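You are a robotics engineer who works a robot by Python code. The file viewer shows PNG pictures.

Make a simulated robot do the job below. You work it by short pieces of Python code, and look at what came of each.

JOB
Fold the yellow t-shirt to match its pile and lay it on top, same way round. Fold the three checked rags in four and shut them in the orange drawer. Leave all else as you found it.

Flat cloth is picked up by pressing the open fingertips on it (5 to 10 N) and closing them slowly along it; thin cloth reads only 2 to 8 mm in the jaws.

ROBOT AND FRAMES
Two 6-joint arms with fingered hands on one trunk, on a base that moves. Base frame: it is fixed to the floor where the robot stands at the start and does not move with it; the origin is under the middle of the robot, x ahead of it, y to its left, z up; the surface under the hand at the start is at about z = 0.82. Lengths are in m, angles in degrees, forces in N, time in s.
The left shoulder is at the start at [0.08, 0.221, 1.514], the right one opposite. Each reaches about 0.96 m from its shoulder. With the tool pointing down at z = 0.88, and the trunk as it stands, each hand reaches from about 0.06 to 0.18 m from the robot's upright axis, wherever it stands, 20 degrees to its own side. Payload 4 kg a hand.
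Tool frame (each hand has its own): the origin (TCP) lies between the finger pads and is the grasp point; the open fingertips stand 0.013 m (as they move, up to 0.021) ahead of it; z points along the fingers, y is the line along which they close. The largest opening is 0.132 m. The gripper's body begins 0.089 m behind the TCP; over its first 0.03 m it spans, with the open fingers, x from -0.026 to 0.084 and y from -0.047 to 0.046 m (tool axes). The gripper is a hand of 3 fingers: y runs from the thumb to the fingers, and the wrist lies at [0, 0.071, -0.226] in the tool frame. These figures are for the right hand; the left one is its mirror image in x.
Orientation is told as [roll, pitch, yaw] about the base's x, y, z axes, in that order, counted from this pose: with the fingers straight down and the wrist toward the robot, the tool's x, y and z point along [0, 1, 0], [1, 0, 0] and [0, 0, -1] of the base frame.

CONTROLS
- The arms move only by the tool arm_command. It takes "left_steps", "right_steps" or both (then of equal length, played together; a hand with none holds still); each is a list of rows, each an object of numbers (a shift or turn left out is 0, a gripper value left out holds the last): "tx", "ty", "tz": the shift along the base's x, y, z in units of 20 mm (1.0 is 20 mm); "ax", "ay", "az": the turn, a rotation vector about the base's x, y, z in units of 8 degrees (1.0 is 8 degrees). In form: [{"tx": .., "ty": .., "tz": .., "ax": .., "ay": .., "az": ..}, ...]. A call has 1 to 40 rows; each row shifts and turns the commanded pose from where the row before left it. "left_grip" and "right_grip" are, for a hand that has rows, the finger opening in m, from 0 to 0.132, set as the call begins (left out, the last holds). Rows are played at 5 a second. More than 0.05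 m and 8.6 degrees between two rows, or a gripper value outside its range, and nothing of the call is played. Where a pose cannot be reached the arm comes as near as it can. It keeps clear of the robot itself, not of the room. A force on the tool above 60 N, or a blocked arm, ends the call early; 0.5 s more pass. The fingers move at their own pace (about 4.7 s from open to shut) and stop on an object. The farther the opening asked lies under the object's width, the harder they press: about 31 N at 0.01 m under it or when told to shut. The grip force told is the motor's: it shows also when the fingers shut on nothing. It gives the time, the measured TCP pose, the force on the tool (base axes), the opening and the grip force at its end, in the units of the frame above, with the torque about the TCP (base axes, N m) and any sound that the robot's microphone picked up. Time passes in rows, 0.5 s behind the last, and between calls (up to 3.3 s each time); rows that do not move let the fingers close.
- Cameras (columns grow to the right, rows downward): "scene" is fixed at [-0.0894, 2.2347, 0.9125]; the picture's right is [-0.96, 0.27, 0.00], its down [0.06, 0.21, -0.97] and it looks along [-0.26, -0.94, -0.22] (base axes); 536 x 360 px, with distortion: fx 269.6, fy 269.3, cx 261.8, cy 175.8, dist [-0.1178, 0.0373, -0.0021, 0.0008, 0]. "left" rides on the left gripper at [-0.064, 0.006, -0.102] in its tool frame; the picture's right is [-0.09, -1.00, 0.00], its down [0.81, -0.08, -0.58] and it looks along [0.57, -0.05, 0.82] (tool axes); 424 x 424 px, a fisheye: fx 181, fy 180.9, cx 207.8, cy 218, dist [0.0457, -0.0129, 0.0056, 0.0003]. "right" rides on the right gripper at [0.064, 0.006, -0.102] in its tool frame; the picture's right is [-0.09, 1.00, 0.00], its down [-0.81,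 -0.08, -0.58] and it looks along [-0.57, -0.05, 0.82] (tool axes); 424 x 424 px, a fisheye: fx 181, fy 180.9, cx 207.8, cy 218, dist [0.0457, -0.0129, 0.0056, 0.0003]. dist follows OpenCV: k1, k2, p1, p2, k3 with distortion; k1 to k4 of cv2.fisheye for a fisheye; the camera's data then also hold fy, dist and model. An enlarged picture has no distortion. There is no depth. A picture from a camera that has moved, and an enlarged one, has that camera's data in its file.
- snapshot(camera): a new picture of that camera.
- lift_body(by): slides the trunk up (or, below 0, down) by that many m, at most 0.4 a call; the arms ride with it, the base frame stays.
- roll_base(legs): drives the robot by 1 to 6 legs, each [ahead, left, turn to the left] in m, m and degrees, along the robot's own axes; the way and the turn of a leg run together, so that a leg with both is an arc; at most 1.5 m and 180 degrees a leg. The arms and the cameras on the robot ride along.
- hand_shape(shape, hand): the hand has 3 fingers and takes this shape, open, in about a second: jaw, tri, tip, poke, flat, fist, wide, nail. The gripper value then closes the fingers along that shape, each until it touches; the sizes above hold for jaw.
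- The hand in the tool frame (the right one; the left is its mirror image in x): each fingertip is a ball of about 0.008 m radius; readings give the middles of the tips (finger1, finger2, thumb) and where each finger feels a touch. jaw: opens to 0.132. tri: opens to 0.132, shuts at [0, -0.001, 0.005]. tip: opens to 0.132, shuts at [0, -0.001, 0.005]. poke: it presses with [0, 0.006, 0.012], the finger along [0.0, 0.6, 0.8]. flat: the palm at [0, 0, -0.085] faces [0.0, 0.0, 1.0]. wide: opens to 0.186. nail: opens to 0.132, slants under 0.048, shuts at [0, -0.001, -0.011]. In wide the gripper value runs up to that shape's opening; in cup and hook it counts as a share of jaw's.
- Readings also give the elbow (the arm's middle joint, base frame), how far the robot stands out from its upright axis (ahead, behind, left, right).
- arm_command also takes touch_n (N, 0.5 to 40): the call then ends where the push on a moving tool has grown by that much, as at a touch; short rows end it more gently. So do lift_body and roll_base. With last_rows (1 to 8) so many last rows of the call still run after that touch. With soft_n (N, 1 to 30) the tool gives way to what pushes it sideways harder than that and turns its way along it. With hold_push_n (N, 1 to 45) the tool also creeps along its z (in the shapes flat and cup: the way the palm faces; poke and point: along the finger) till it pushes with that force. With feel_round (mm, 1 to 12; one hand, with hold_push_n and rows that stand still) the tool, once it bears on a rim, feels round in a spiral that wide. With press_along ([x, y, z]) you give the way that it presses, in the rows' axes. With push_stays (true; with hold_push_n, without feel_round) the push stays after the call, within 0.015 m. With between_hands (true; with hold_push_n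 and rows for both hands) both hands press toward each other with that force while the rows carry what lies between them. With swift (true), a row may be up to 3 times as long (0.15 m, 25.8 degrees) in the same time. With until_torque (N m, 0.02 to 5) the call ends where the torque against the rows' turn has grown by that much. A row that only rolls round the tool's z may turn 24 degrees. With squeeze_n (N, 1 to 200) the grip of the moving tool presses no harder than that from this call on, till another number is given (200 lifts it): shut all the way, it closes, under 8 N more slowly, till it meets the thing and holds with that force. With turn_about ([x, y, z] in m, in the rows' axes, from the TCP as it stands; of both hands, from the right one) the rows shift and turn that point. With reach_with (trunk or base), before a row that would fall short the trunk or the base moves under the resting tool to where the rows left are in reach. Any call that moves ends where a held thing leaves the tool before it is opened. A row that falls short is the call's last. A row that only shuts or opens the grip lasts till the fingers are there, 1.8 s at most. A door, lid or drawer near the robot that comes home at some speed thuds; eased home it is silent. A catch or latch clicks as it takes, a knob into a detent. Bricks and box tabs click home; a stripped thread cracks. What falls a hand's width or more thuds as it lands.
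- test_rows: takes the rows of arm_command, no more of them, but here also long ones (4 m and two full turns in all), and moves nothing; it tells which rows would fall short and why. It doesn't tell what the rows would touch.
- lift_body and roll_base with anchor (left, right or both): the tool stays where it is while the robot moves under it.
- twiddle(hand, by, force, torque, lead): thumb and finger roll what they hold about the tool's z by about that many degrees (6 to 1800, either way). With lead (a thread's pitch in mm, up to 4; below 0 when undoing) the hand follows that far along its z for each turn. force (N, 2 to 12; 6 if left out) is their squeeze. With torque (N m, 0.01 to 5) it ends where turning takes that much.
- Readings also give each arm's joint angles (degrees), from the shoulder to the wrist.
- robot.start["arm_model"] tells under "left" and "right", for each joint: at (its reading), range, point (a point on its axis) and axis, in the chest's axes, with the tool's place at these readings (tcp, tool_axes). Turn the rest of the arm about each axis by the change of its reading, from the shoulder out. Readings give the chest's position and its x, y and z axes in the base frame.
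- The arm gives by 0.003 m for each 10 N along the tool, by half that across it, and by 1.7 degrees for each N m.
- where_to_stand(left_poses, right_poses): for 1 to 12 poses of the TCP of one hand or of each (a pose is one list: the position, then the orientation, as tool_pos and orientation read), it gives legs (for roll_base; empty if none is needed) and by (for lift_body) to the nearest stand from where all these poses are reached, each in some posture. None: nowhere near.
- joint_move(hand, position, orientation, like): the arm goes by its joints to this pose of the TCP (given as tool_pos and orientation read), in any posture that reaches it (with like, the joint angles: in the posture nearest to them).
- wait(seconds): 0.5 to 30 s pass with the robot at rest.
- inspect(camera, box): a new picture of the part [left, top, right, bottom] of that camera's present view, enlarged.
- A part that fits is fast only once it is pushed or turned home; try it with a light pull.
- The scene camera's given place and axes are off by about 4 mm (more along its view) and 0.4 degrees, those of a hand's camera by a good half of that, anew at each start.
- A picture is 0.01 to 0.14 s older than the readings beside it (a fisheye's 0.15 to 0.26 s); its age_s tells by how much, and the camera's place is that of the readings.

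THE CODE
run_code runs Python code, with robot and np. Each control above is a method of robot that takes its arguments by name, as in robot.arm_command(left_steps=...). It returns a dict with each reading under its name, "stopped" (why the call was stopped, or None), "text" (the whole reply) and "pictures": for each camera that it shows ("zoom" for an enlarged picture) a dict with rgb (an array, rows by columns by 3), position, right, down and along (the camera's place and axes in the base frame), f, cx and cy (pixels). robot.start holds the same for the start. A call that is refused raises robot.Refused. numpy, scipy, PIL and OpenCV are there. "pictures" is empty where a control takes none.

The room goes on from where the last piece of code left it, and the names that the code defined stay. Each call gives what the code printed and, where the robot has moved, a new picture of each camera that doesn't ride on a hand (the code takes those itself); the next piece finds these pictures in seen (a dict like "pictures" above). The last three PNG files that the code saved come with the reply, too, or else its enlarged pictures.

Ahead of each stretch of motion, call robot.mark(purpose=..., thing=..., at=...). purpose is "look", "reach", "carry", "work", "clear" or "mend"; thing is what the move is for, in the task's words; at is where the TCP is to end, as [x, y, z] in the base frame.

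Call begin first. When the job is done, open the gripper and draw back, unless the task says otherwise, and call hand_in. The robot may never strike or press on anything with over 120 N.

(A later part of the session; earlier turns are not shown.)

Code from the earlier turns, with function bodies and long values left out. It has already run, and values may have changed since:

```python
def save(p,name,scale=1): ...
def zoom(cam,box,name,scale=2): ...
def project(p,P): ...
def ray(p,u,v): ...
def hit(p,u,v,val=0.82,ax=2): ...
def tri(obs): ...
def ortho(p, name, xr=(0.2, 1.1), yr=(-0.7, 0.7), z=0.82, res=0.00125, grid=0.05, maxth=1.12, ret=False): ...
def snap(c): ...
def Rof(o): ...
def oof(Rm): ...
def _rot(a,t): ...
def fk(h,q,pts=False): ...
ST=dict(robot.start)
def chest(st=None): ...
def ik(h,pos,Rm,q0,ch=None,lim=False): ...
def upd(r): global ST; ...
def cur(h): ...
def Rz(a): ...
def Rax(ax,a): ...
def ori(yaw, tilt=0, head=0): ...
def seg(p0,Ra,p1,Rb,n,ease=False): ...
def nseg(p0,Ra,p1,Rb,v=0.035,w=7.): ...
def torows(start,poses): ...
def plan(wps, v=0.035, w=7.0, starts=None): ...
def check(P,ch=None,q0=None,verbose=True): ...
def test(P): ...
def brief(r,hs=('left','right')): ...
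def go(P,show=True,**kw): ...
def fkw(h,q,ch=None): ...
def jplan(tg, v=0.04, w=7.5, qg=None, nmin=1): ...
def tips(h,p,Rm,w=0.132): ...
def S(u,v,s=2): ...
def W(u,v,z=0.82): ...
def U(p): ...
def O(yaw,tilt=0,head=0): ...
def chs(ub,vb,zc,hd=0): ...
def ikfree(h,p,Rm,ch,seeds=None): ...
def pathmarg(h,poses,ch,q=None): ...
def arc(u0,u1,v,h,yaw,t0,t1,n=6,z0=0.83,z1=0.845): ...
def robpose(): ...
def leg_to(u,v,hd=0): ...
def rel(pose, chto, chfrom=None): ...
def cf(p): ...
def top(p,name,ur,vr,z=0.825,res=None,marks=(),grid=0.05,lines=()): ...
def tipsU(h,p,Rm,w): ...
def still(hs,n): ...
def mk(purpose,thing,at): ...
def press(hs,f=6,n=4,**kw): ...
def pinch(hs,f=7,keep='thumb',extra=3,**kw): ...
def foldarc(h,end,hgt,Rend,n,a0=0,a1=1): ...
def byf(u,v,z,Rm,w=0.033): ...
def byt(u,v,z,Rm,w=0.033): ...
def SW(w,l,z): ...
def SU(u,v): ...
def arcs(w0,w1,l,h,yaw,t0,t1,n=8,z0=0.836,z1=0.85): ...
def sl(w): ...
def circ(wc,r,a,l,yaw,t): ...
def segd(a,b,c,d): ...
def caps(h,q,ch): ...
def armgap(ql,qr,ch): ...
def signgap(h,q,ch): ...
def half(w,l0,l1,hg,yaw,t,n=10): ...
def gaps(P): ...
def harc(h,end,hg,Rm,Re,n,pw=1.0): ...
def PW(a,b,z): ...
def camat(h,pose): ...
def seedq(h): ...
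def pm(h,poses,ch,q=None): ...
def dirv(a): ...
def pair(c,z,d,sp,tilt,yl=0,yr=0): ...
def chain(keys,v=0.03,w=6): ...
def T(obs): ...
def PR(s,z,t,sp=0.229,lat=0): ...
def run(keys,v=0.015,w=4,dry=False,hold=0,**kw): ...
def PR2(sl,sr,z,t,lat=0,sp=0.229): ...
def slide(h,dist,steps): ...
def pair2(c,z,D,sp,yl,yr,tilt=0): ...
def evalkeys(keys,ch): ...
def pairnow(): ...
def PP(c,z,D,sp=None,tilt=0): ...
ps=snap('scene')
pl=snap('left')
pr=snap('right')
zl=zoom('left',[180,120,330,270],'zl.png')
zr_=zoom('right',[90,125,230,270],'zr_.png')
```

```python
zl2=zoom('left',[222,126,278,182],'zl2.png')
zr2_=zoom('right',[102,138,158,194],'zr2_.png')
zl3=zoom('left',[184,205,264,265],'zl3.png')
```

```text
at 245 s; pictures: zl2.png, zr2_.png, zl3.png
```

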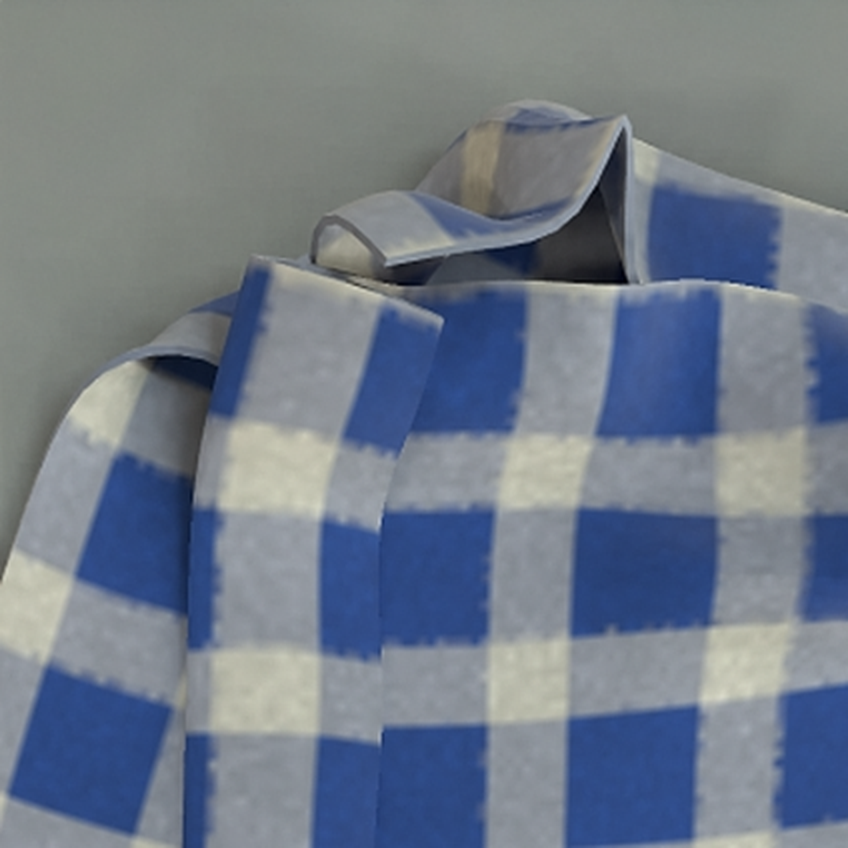

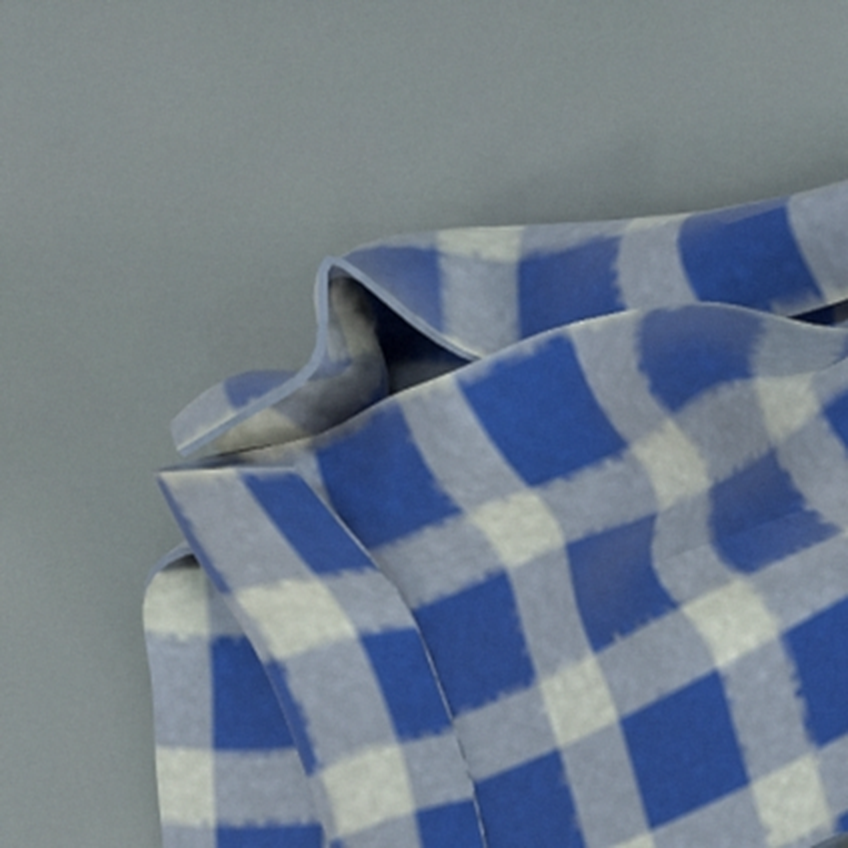

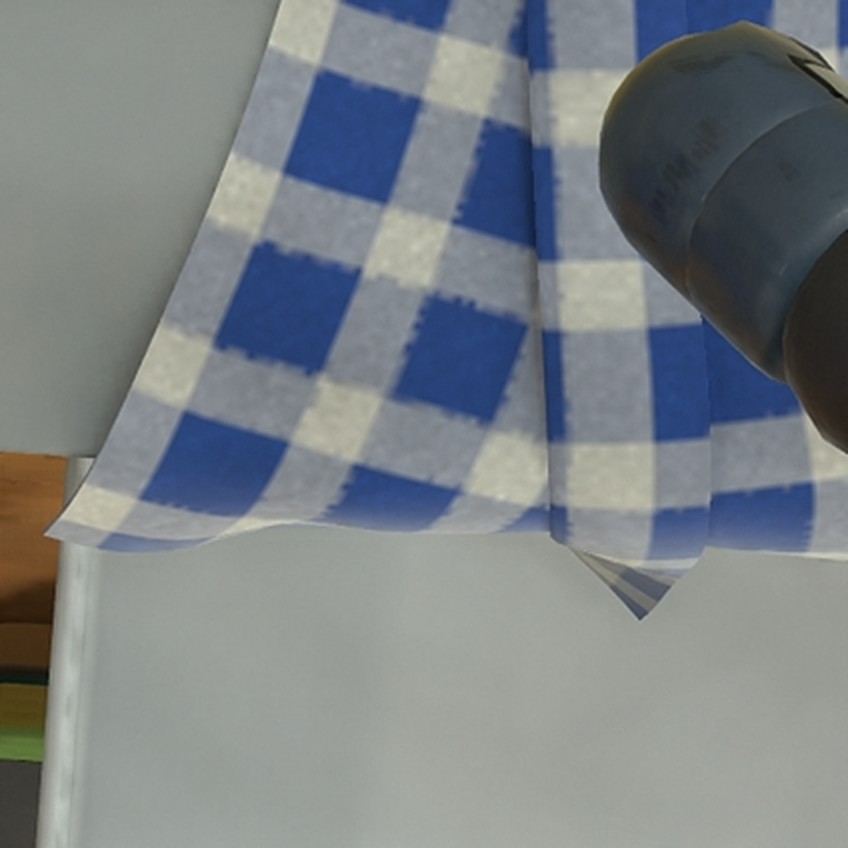

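```python
def K(l,r): return {'left':(W(*l[0]),l[1]),'right':(W(*r[0]),r[1])}
seqB=[K(((0.20,0.52,0.98),O(90,45)),((0.21,0.349,0.79),O(-90,55))),
      K(((0.20,0.52,0.98),O(90,45)),((0.258,0.349,0.752),O(-90,55))),
      K(((0.16,0.52,0.96),O(90,55)),((0.225,0.35,0.86),O(-75,60))),
      K(((0.10,0.50,0.93),O(90,60)),((0.17,0.31,1.13),O(0,95))),
      K(((0.15,0.37,0.88),O(90,60)),((0.17,0.31,1.13),O(0,95))),
      K(((0.2,0.48,1.05),O(50,80)),((0.2,0.27,1.17),O(0,98))),
      pair((0.33,0.36),1.2,0,0.235,100),pair((0.57,0.36),0.99,0,0.235,65),pair((0.37,0.36),0.857,0,0.235,45)]
for ub in(-0.16,-0.22,-0.28,-0.34):
  for vb in (0.33,0.40):
    for zc in (1.36,1.42):
        print(ub,vb,zc,evalkeys(seqB,chs(ub,vb,zc))[:2])
```

```text
-0.16 0.33 1.36 ([-99, -8], np.float64(-0.097))
-0.16 0.33 1.42 ([-244, -1], np.float64(-0.093))
-0.16 0.4 1.36 ([-23, -15], np.float64(0.048))
-0.16 0.4 1.42 ([-31, -7], np.float64(0.048))
-0.22 0.33 1.36 ([-4, -5], np.float64(0.048))
-0.22 0.33 1.42 ([3, 1], np.float64(0.048))
-0.22 0.4 1.36 ([-1, -11], np.float64(0.048))
-0.22 0.4 1.42 ([6, -3], np.float64(0.048))
-0.28 0.33 1.36 ([2, 0], np.float64(0.048))
-0.28 0.33 1.42 ([10, 6], np.float64(0.048))
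-0.28 0.4 1.36 ([4, -5], np.float64(0.048))
-0.28 0.4 1.42 ([12, 1], np.float64(0.048))
-0.34 0.33 1.36 ([10, 7], np.float64(0.048))
-0.34 0.33 1.42 ([17, -99], np.float64(0.048))
-0.34 0.4 1.36 ([12, 1], np.float64(0.048))
-0.34 0.4 1.42 ([-99, 8], np.float64(0.048))
at 245 s; pictures: none, as the robot has not moved
```

```python
mk('mend','blue checked rag',W(0.215,0.349,0.785))
r=upd(robot.roll_base(legs=[leg_to(-0.29,0.34,0)]));brief(r)
print(r['robot x, y, heading'],U(chest()[0]))
r=run([K(((0.19,0.51,0.99),O(90,45)),((0.20,0.31,0.88),O(-92,50))),K(((0.19,0.52,0.98),O(90,48)),((0.212,0.349,0.785),O(-90,55)))],v=0.035,w=6,right_grip=0.036,left_grip=0.04)
pl=snap('left');pr=snap('right');save(pl,'l.png',2);save(pr,'r.png',2)
```

```text
t 247.3 stopped: None
  left [0.2703, 0.3441, 0.9999] [-34.9, 0.1, 79.8] F [-0.1, -0.1, -0.4] w 0.0461 g 0.1 q [-20.5, -9.3, 0.0, 129.9, 27.1, -76.5, 102.4]
  right [0.2255, 0.1084, 1.0001] [34.7, 5.7, -108.8] F [0.1, 0.1, 1.3] w 0.0456 g 0.0 q [8.6, -13.8, 0.0, 132.5, 45.2, -83.9, 87.8]
[-0.2159, 0.3864, -10.9] [-0.281  0.339  1.42 ]
left n 9 min margin 14 at 2 end q [  8. -22.   0. 130.  48. -73.  64.] elbow end [-0.203  0.592  1.059] elbow zmin 1.05
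right n 9 min margin 17 at 0 end q [-35. -11.   0.  85.  43. -14.  67.] elbow end [-0.212  0.139  1.045] elbow zmin 1.05
arm gap min 0.118 at 4, sign gap min 0.412
t 250.4 stopped: None
  left [0.2838, 0.4741, 0.9806] [-47.9, -0.1, 79.0] F [-0.3, -0.1, 0.4] w 0.0398 g 0.1 q [7.5, -22.6, 0.0, 131.2, 48.1, -73.2, 64.7]
  right [0.2727, 0.3031, 0.7855] [54.9, -0.2, -101.2] F [0.3, -0.8, 2.2] w 0.0366 g 0.0 q [-35.2, -11.8, 0.0, 85.9, 40.6, -14.0, 69.9]
at 250 s; pictures: scene, l.png, r.png
```

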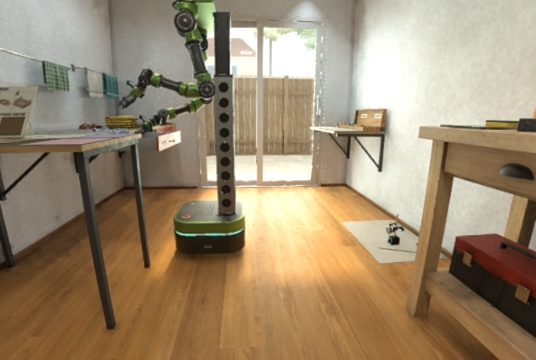

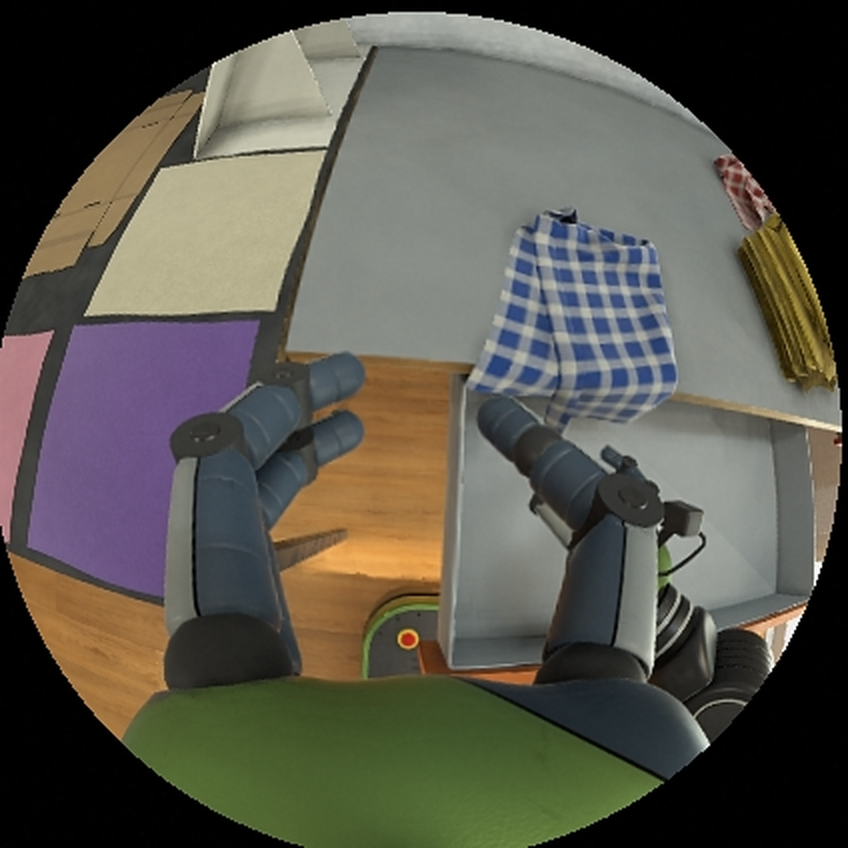

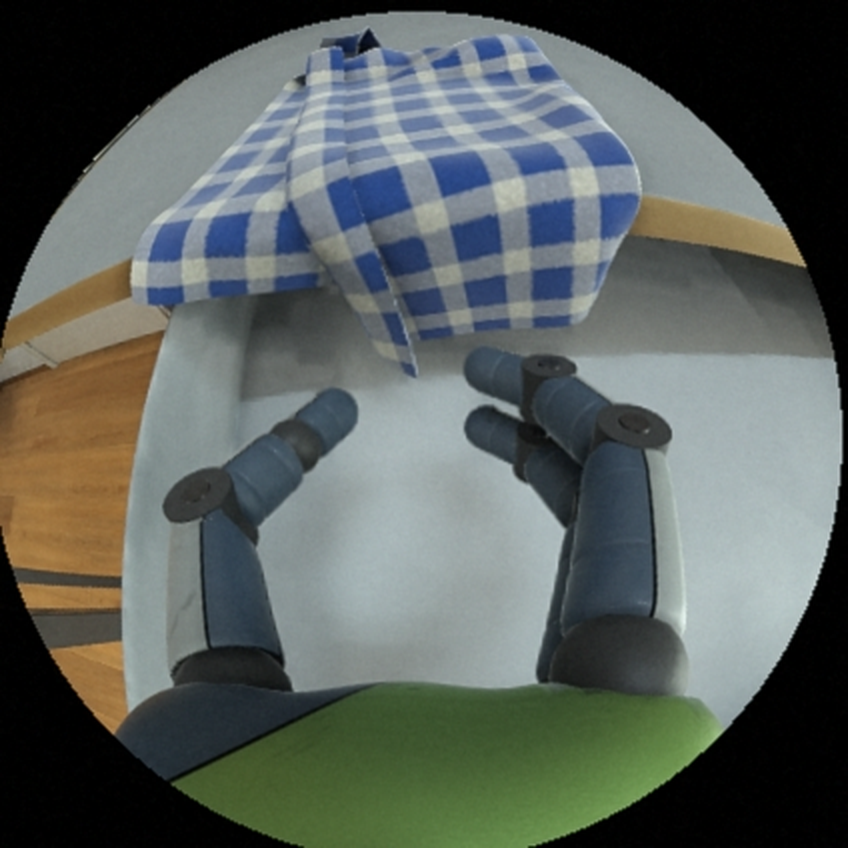

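```python
zb=zoom('right',[150,100,260,210],'zb.png')
zlb=zoom('left',[225,170,315,240],'zlb.png')
print(T([(zl,313,737),(zr_,553,759),(pr,417,378)]))
```

```text
(array([0.251, 0.347, 0.738]), array([0.002, 0.002, 0.002]))
at 250 s; pictures: zb.png, zlb.png
```

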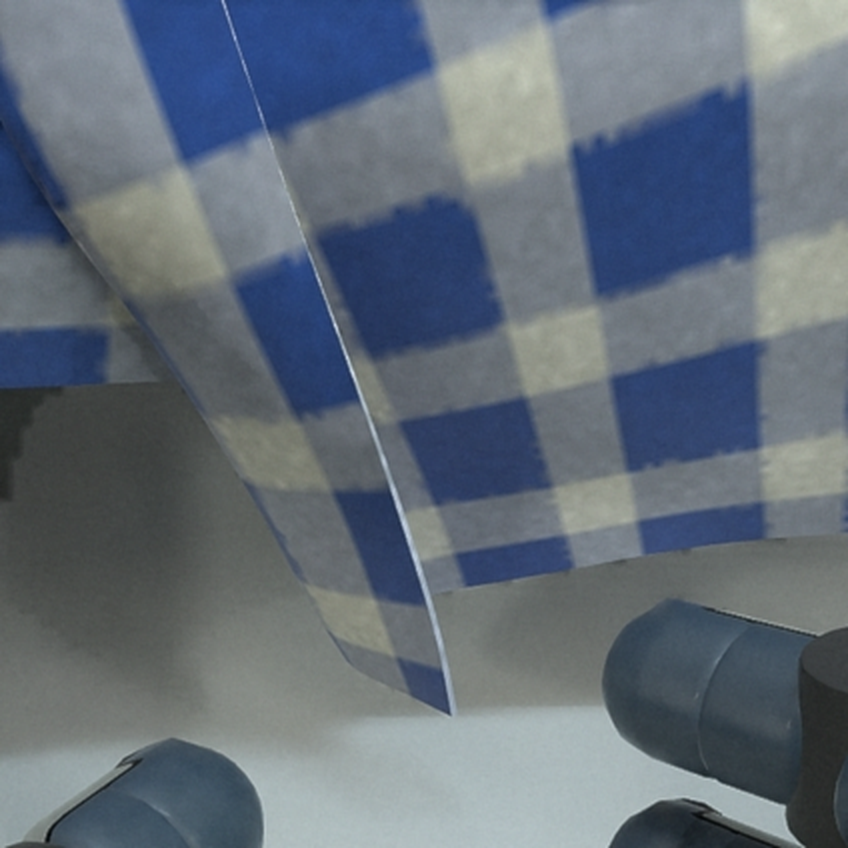

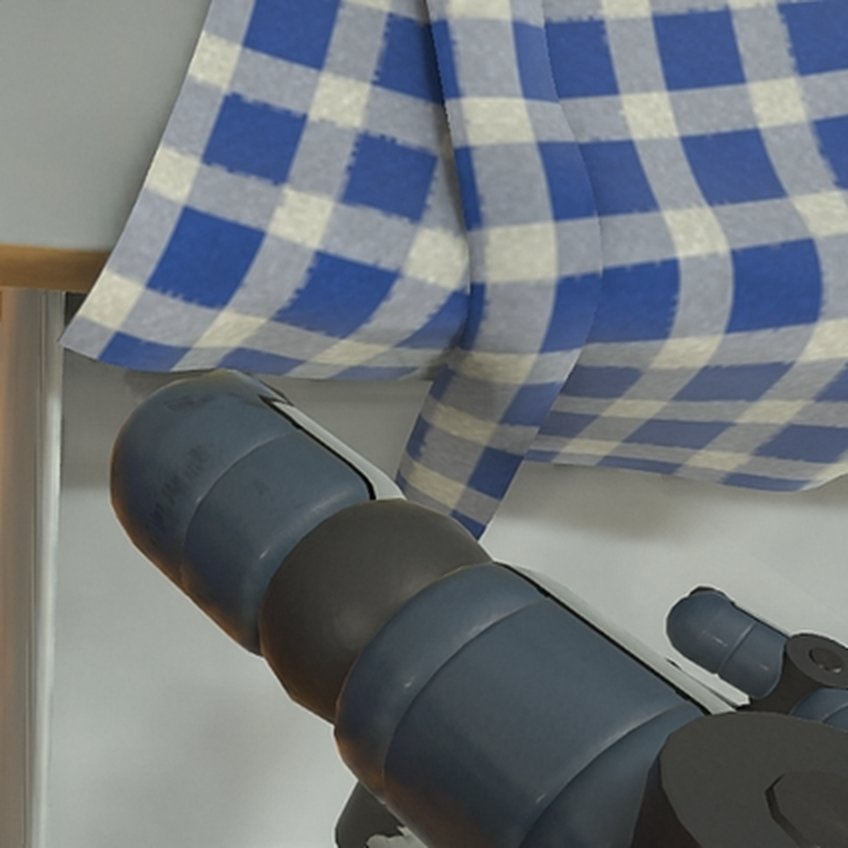

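```python
B=T([(zl,313,737),(zr_,553,759),(zb,453,716)]);print('B',B)
print('free edge white1 top',T([(zb,425,603),(zlb,497,497)]))
print('free edge 2',T([(zb,390,490),(zlb,522,459)]))
print('free edge 3',T([(zb,305,250),(zlb,567,385)]))
print('hinge',T([(zb,305,583),(zlb,405,465)]))
Bp=W(*B[0])
def along_ray(p,u,v,X,dist):
    o=np.array(p['position']);d_=ray(p,*S(u,v));d_=d_[1] if isinstance(d_,tuple) else d_;d_=d_/np.linalg.norm(d_)
    b=(X-o)@d_;c=np.linalg.norm(X-o)**2-b*b
    if dist**2<c: return None
    s=np.sqrt(dist**2-c);return U(o+d_*(b-s)),U(o+d_*(b+s))
print(along_ray(zb,350,663,Bp,0.027))
print('D',T([(zlb,62,345),(zl,50,697)]))
```

```text
B (array([0.251, 0.347, 0.738]), array([0.002, 0.002, 0.002]))
free edge white1 top (array([0.256, 0.35 , 0.759]), array([0., 0.]))
free edge 2 (array([0.26 , 0.353, 0.777]), array([0., 0.]))
free edge 3 (array([0.268, 0.358, 0.806]), array([0., 0.]))
hinge (array([0.266, 0.369, 0.751]), array([0.001, 0.001]))
(array([0.246, 0.361, 0.76 ]), array([0.267, 0.365, 0.726]))
D (array([0.27 , 0.468, 0.801]), array([0.001, 0.001]))
at 250 s; pictures: none, as the robot has not moved
```

```python
mk('mend','blue checked rag',W(0.261,0.357,0.750))
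RB=O(-55,66,35)
pB=W(0.261,0.357,0.751)
r=run([{'right':(pB-RB[:,2]*0.032,RB)},{'right':(pB,RB)}],v=0.012,w=6,right_grip=0.03)
pr=snap('right');save(pr,'r.png',2);zb=zoom('right',[150,130,270,250],'zb.png')
```

```text
right n 10 min margin 51 at 6 end q [-11.   5.   0.  54.  85. -61. -10.] elbow end [-0.11   0.153  1.05 ] elbow zmin 1.04
arm gap min 0.144 at 0, sign gap min 0.524
t 252.9 stopped: None
  right [0.3246, 0.3012, 0.7508] [66.1, 0.0, -65.8] F [0.3, -1.8, 2.0] w 0.0294 g 0.1 q [-10.4, 4.3, 0.0, 55.1, 84.9, -61.6, -9.8]
at 253 s; pictures: scene, r.png, zb.png
```

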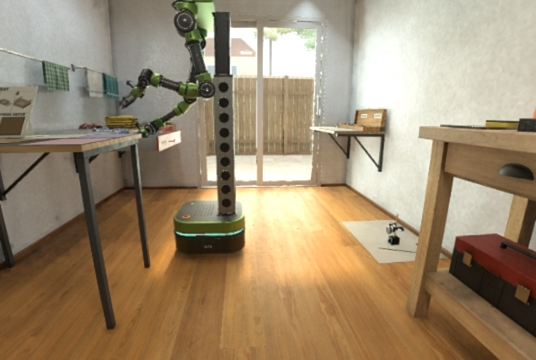

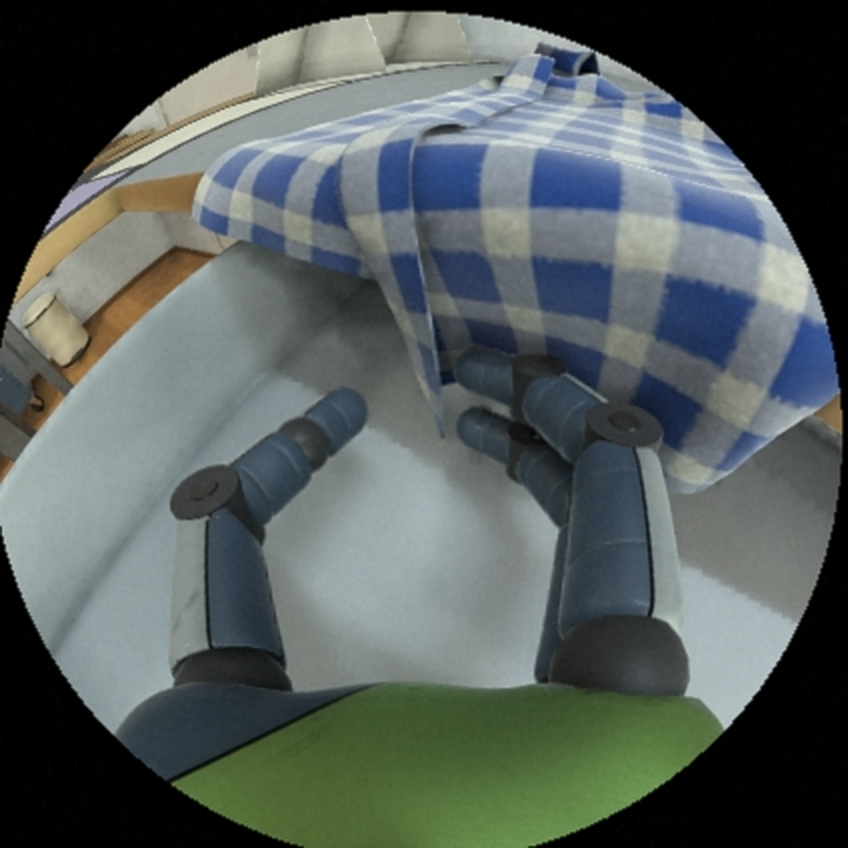

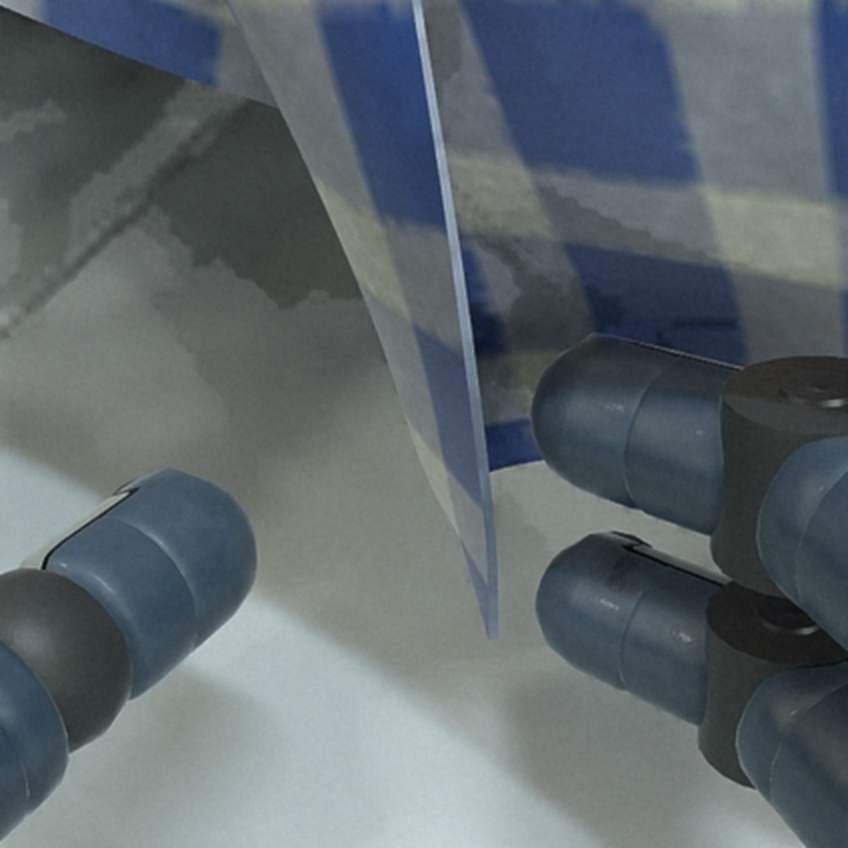

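```python
p,Rm=cur('right');dd=Rm[:,1]*0.005+Rm[:,2]*0.002
rows=[dict(tx=float(dd[0]/0.04),ty=float(dd[1]/0.04),tz=float(dd[2]/0.04))]*2+[dict(tx=0.)]*6
r=upd(robot.arm_command(right_steps=rows,right_grip=0.0));brief(r,['right'])
mk('mend','blue checked rag',W(0.21,0.34,0.95))
r=run([{'right':(W(0.225,0.36,0.80),O(-55,66,30))},{'right':(W(0.205,0.36,0.87),O(-50,60,20))},{'right':(W(0.21,0.35,0.96),O(-35,60,10))}],v=0.02,w=5)
pl=snap('left');pr=snap('right');save(pl,'l.png',2);save(pr,'r.png',2)
```

```text
t 255.0 stopped: None
  right [0.328, 0.2974, 0.7497] [66.1, -0.1, -65.8] F [0.7, -2.0, 2.0] w 0.0 g 31.4 q [-9.8, 5.2, 0.0, 53.8, 84.8, -62.0, -10.3]
  | left_mean force: [-0.3, -0.09, 0.74]
  | right_mean force: [0.74, -1.42, 2.14]
right n 13 min margin 27 at 12 end q [-31. -11.   0. 120.  16. -73.  52.] elbow end [-0.215  0.14   1.045] elbow zmin 1.04
arm gap min 0.067 at 12, sign gap min 0.487
t 258.5 stopped: None
  right [0.2728, 0.3034, 0.9604] [50.9, -37.6, -64.5] F [0.4, -1.3, 0.7] w 0.0 g 31.0 q [-30.9, -12.0, 0.0, 120.2, 16.4, -72.4, 51.4]
at 259 s; pictures: scene, l.png, r.png
```

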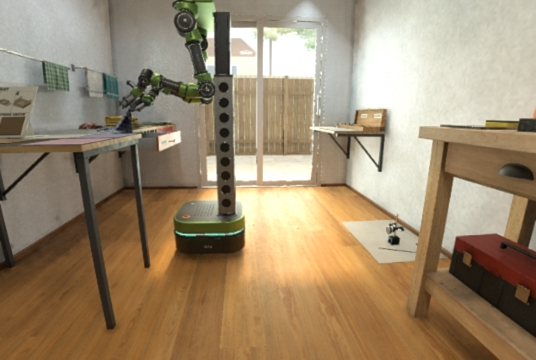

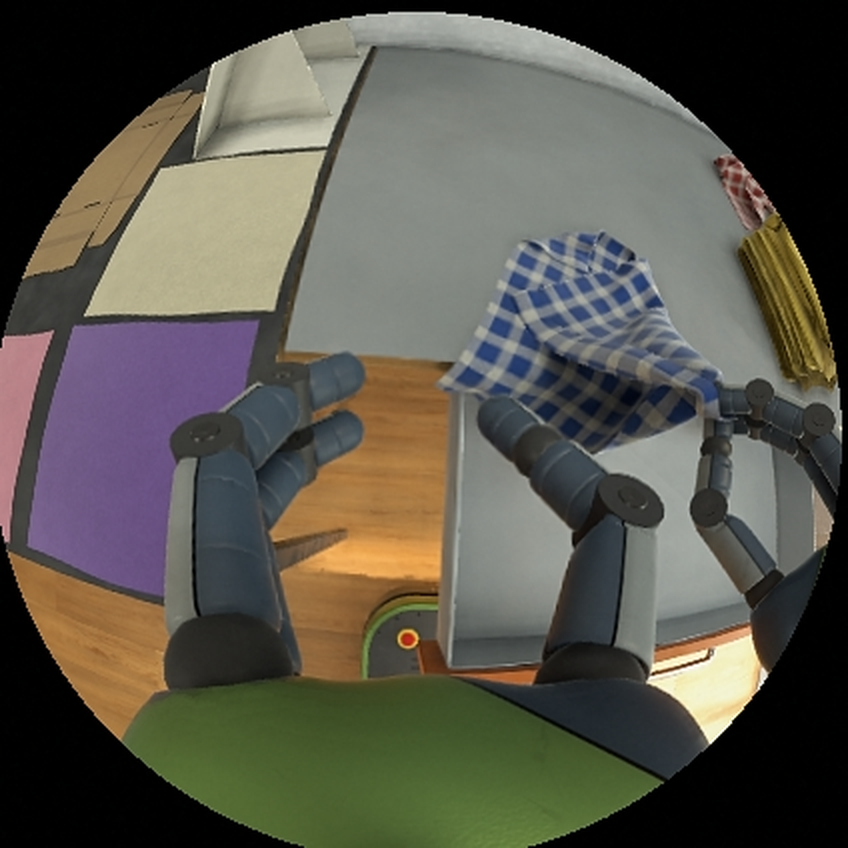

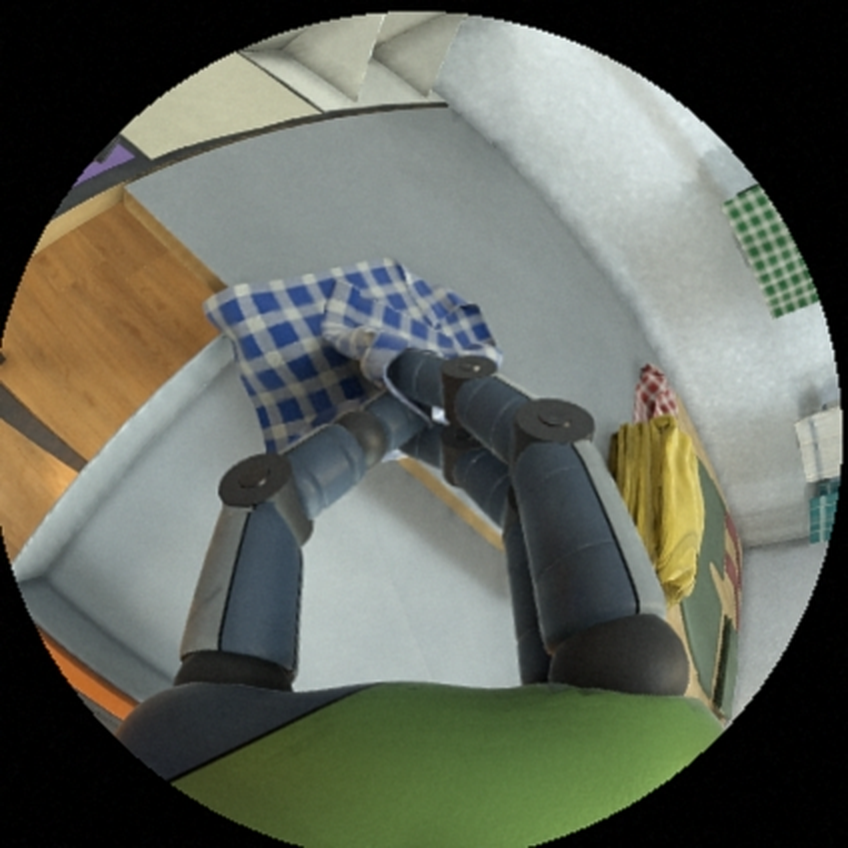

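```python
zl=zoom('left',[215,105,365,235],'zl.png')
zr_=zoom('right',[140,115,260,215],'zr_.png')
zs=zoom('scene',[90,95,180,150],'zs.png')
```

```text
at 263 s; pictures: zl.png, zr_.png, zs.png
```

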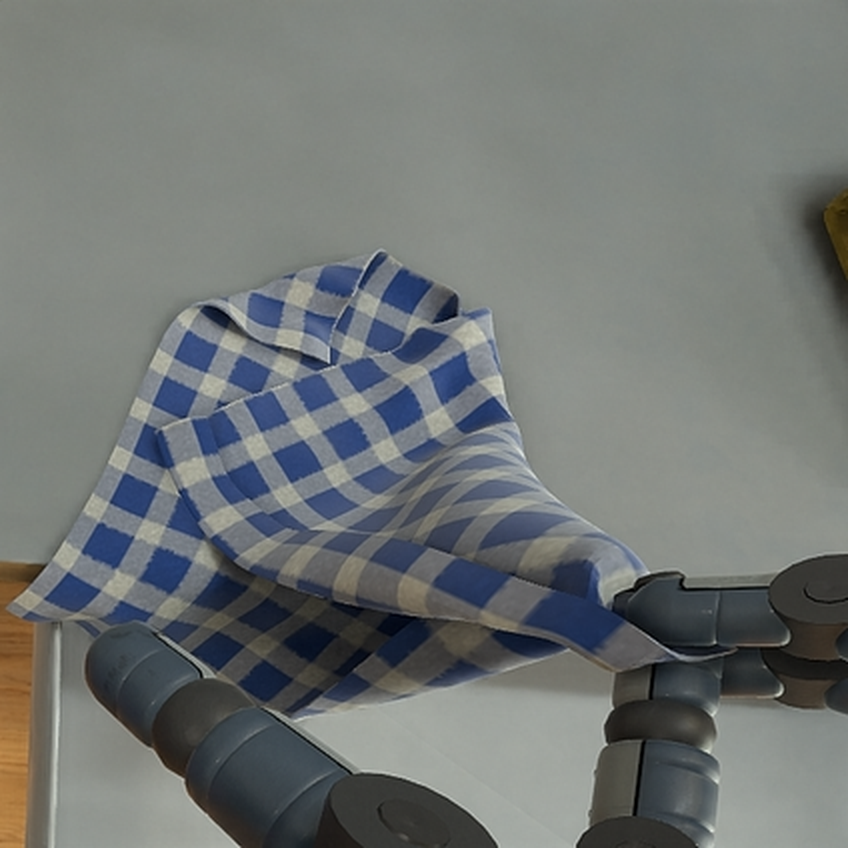

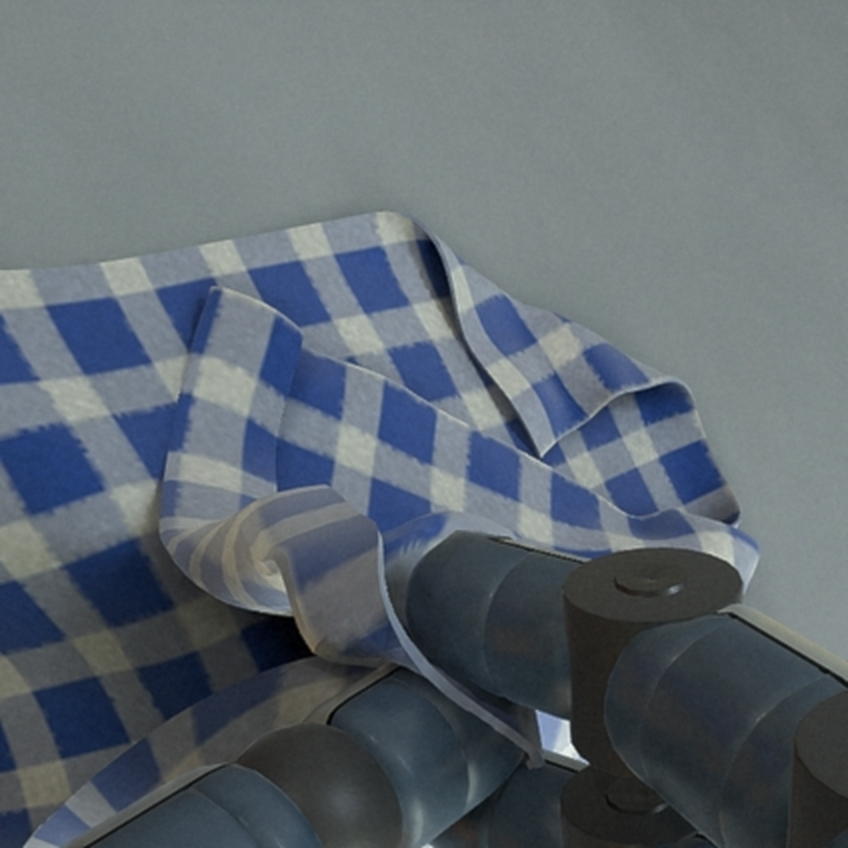

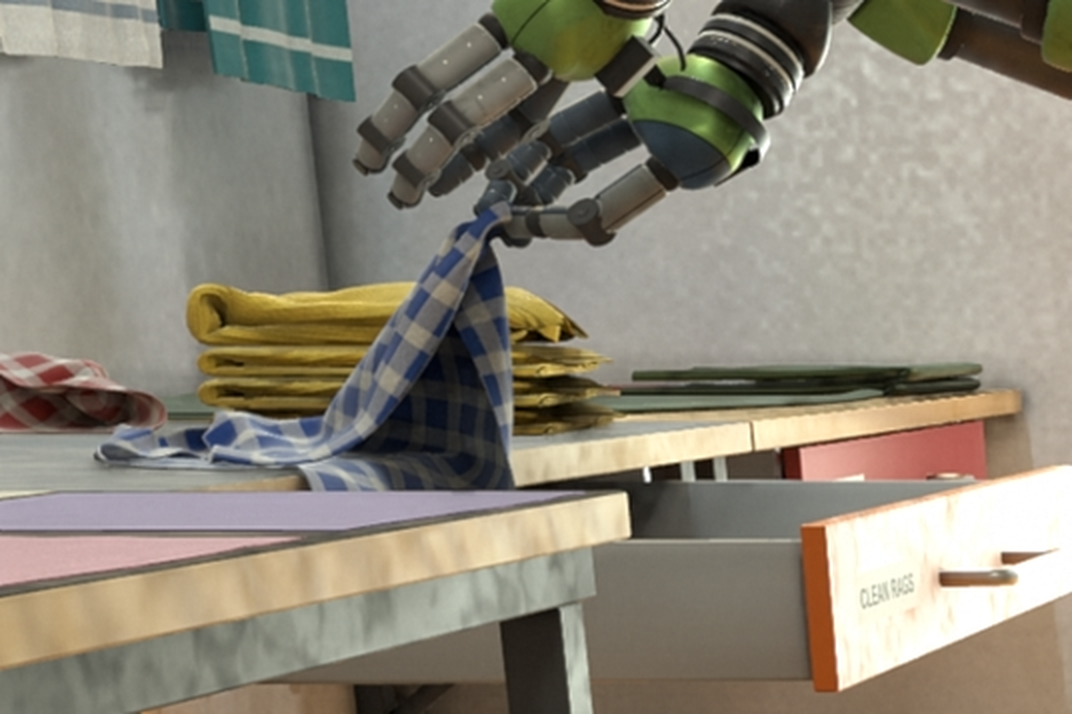

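```python
mk('mend','blue checked rag',W(0.25,0.32,1.15))
r=run([K(((0.17,0.51,0.96),O(90,55)),((0.24,0.33,1.06),O(-20,78,5))),K(((0.15,0.50,0.93),O(90,62)),((0.25,0.32,1.15),O(-10,95,0)))],v=0.02,w=5,hold=2)
pl=snap('left');pr=snap('right');save(pl,'l.png',2);save(pr,'r.png',2)
zs=zoom('scene',[70,55,200,150],'zs.png')
```

```text
left n 13 min margin 16 at 0 end q [  5. -35.   0. 122.  65. -50.  34.] elbow end [-0.278  0.607  1.09 ] elbow zmin 1.06
right n 13 min margin 16 at 9 end q [-40.  -7.   0. 131. -28. -74.  40.] elbow end [-0.19   0.148  1.044] elbow zmin 1.04
arm gap min 0.070 at 0, sign gap min 0.418
t 265.5 stopped: None
  left [0.242, 0.463, 0.9302] [-62.1, 0.1, 79.3] F [-0.1, 0.0, 1.0] w 0.0398 g 0.0 q [3.8, -35.2, 0.0, 122.1, 64.8, -49.3, 33.5]
  right [0.3061, 0.2677, 1.1506] [115.9, -78.9, -126.3] F [1.8, -2.0, 0.9] w 0.0 g 30.7 q [-40.5, -7.9, 0.0, 131.4, -27.5, -74.6, 39.9]
  | left_mean force: [-0.3, -0.2, 0.86]
  | right_mean force: [1.63, -1.39, 0.82]
at 267 s; pictures: scene, l.png, r.png, zs.png
```

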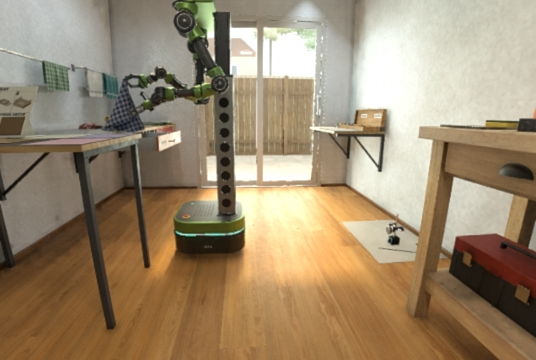

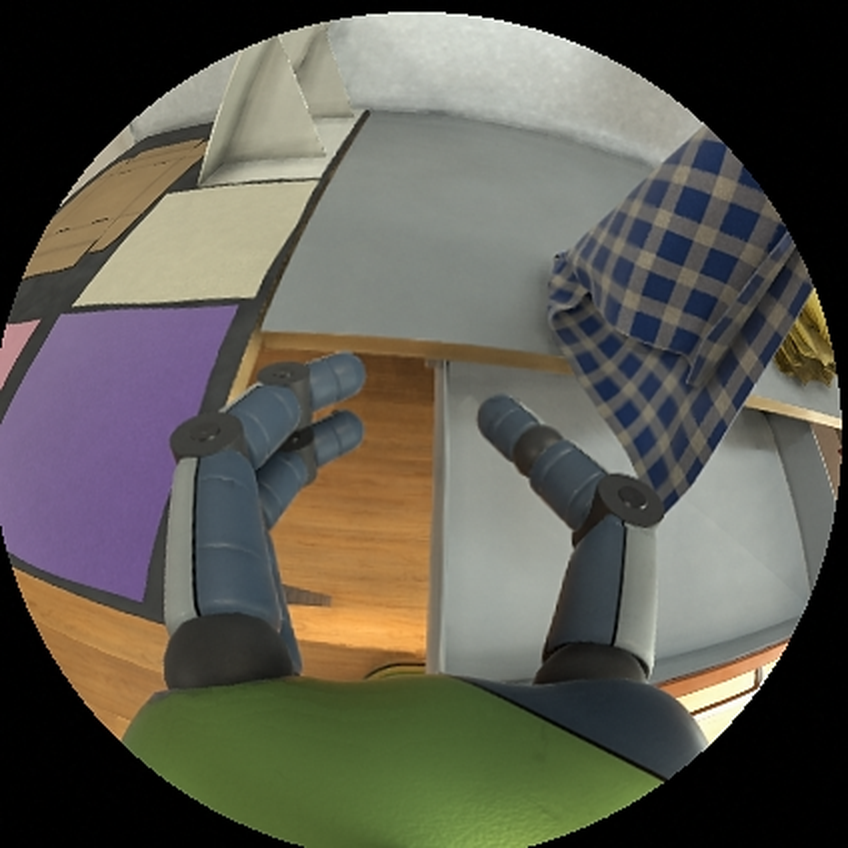

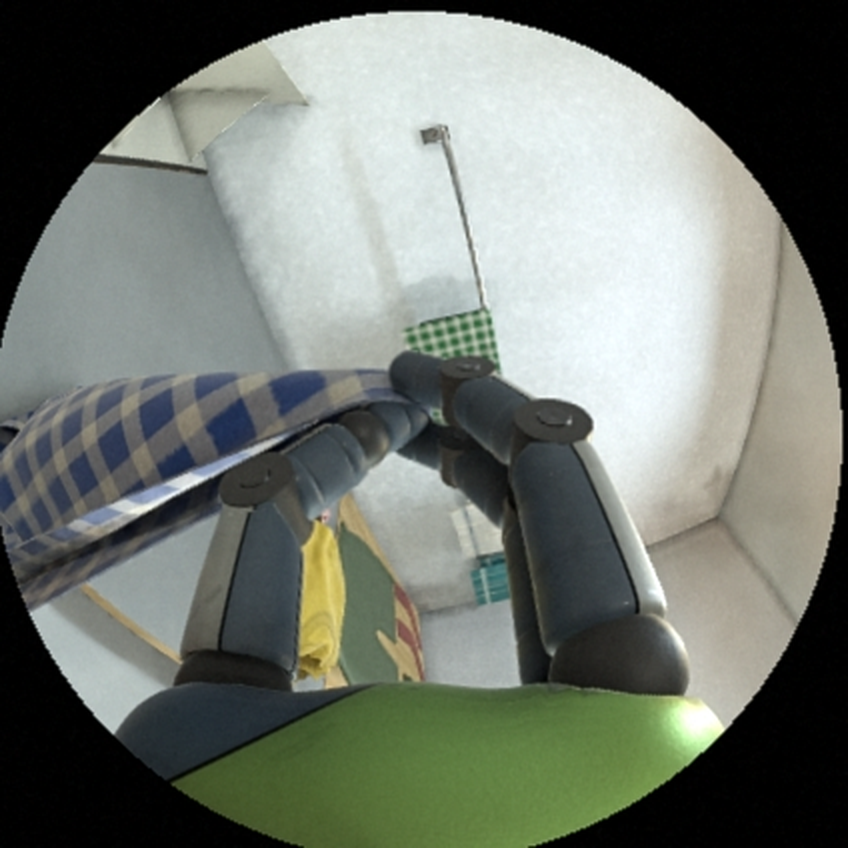

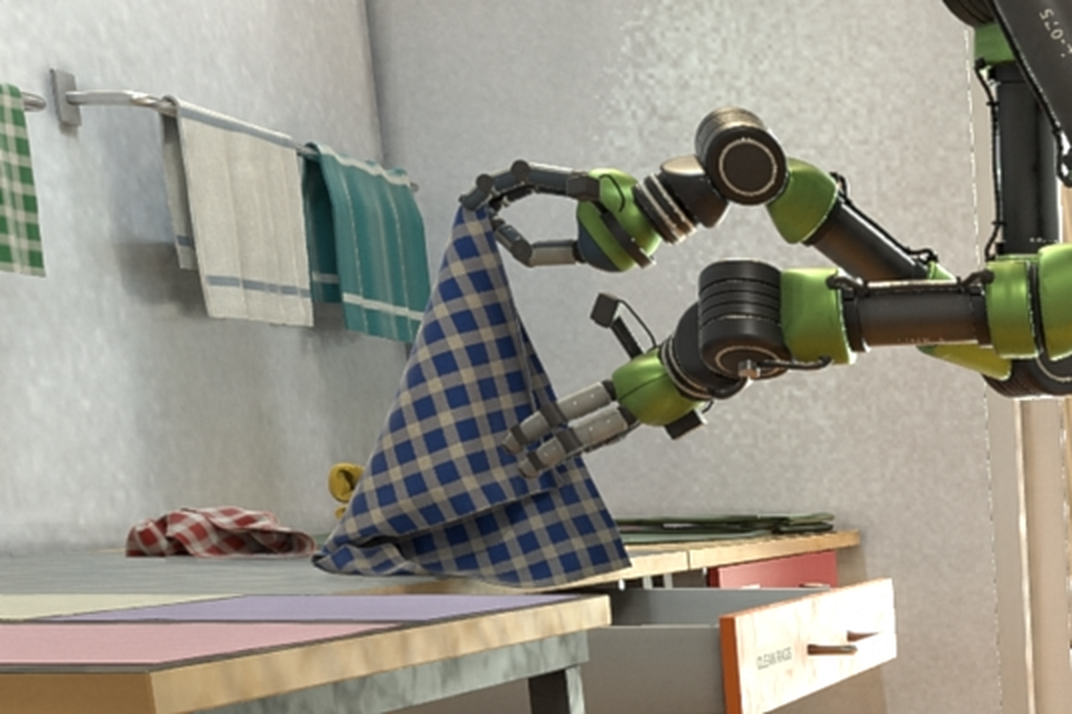

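```python
zl=zoom('left',[300,100,410,220],'zl.png')
zs=zoom('scene',[115,90,155,128],'zs.png')
zr_=zoom('right',[0,180,130,320],'zr_.png')
```

```text
at 268 s; pictures: zl.png, zs.png, zr_.png
```

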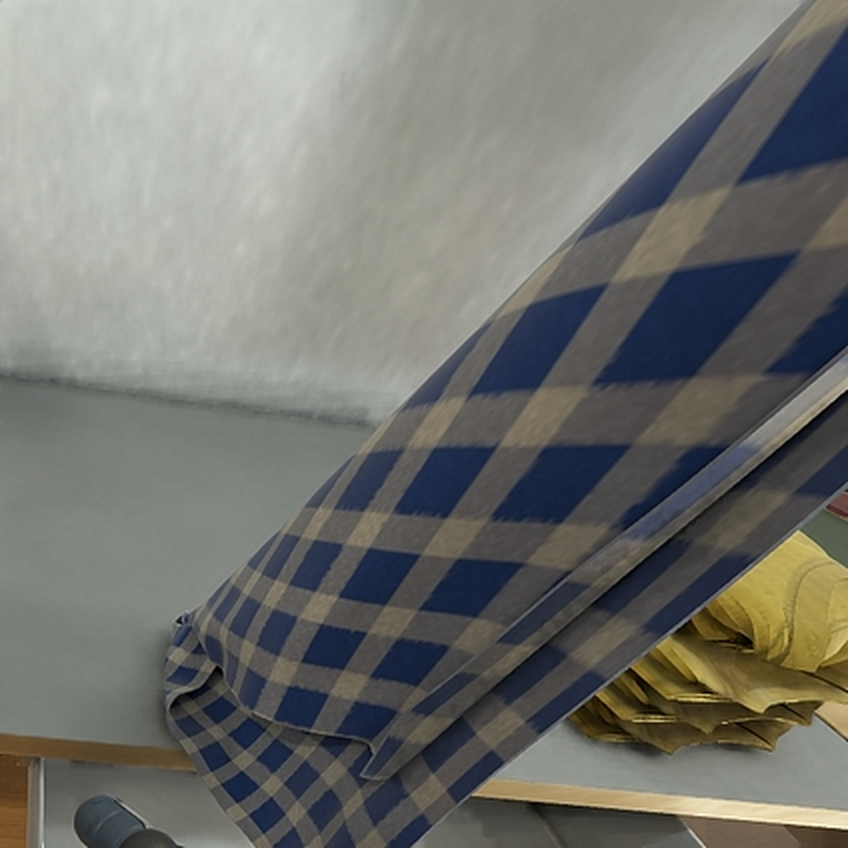

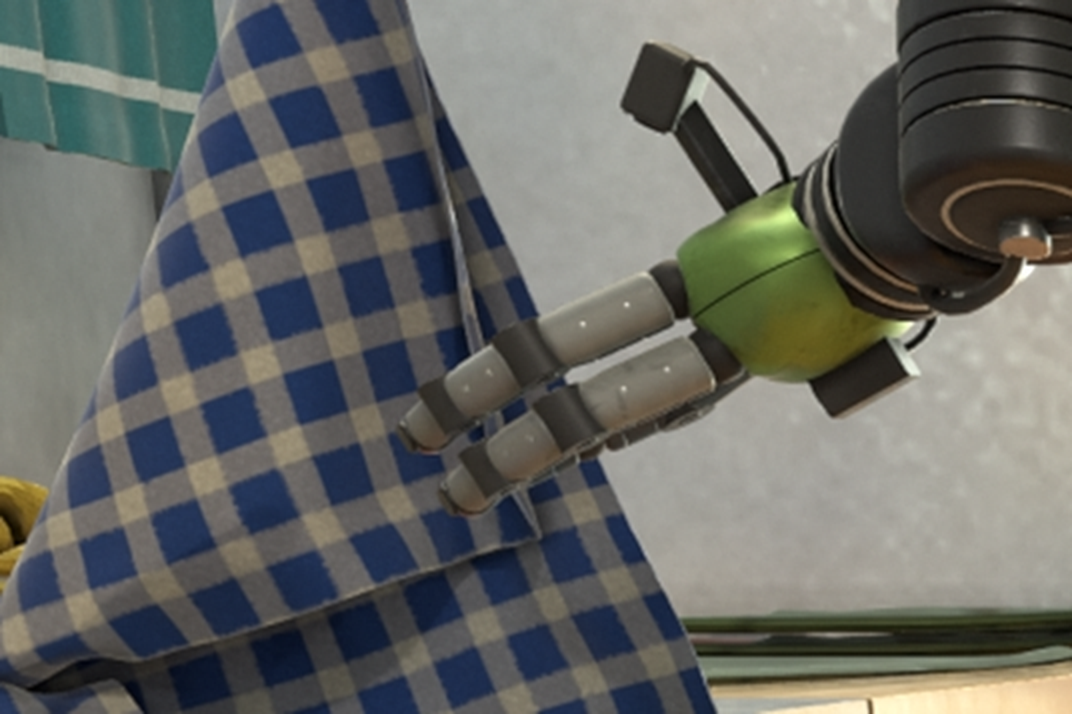

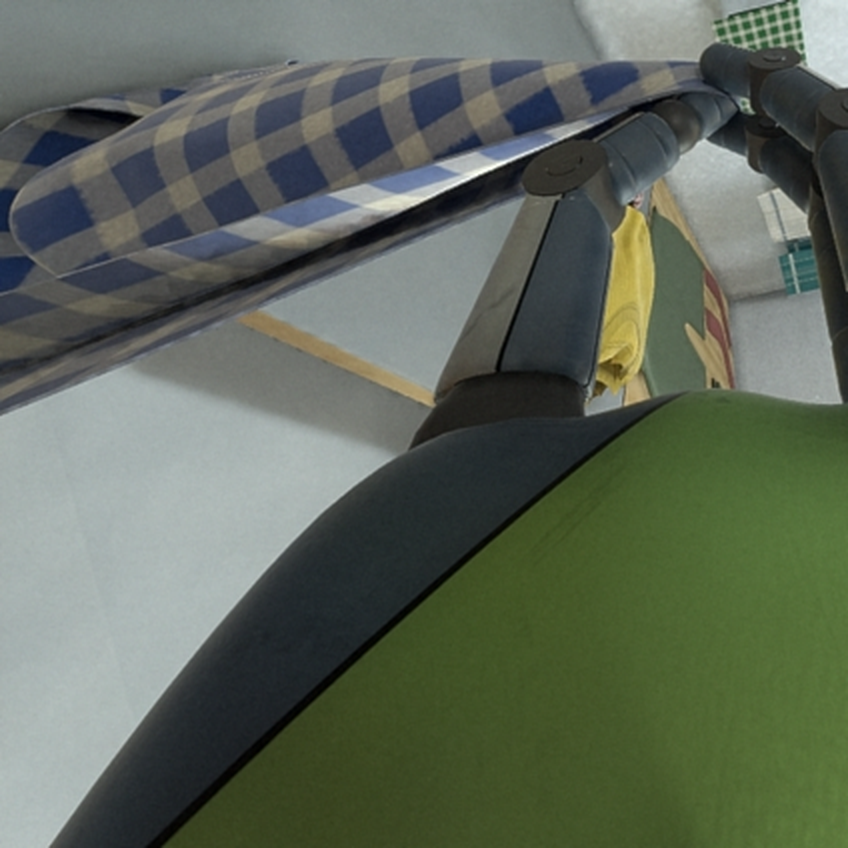

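```python
zl2=zoom('left',[325,160,375,210],'zl2.png')
zr2_=zoom('right',[0,225,70,295],'zr2_.png')
zs2=zoom('scene',[128,108,146,124],'zs2.png')
```

```text
at 268 s; pictures: zl2.png, zr2_.png, zs2.png
```

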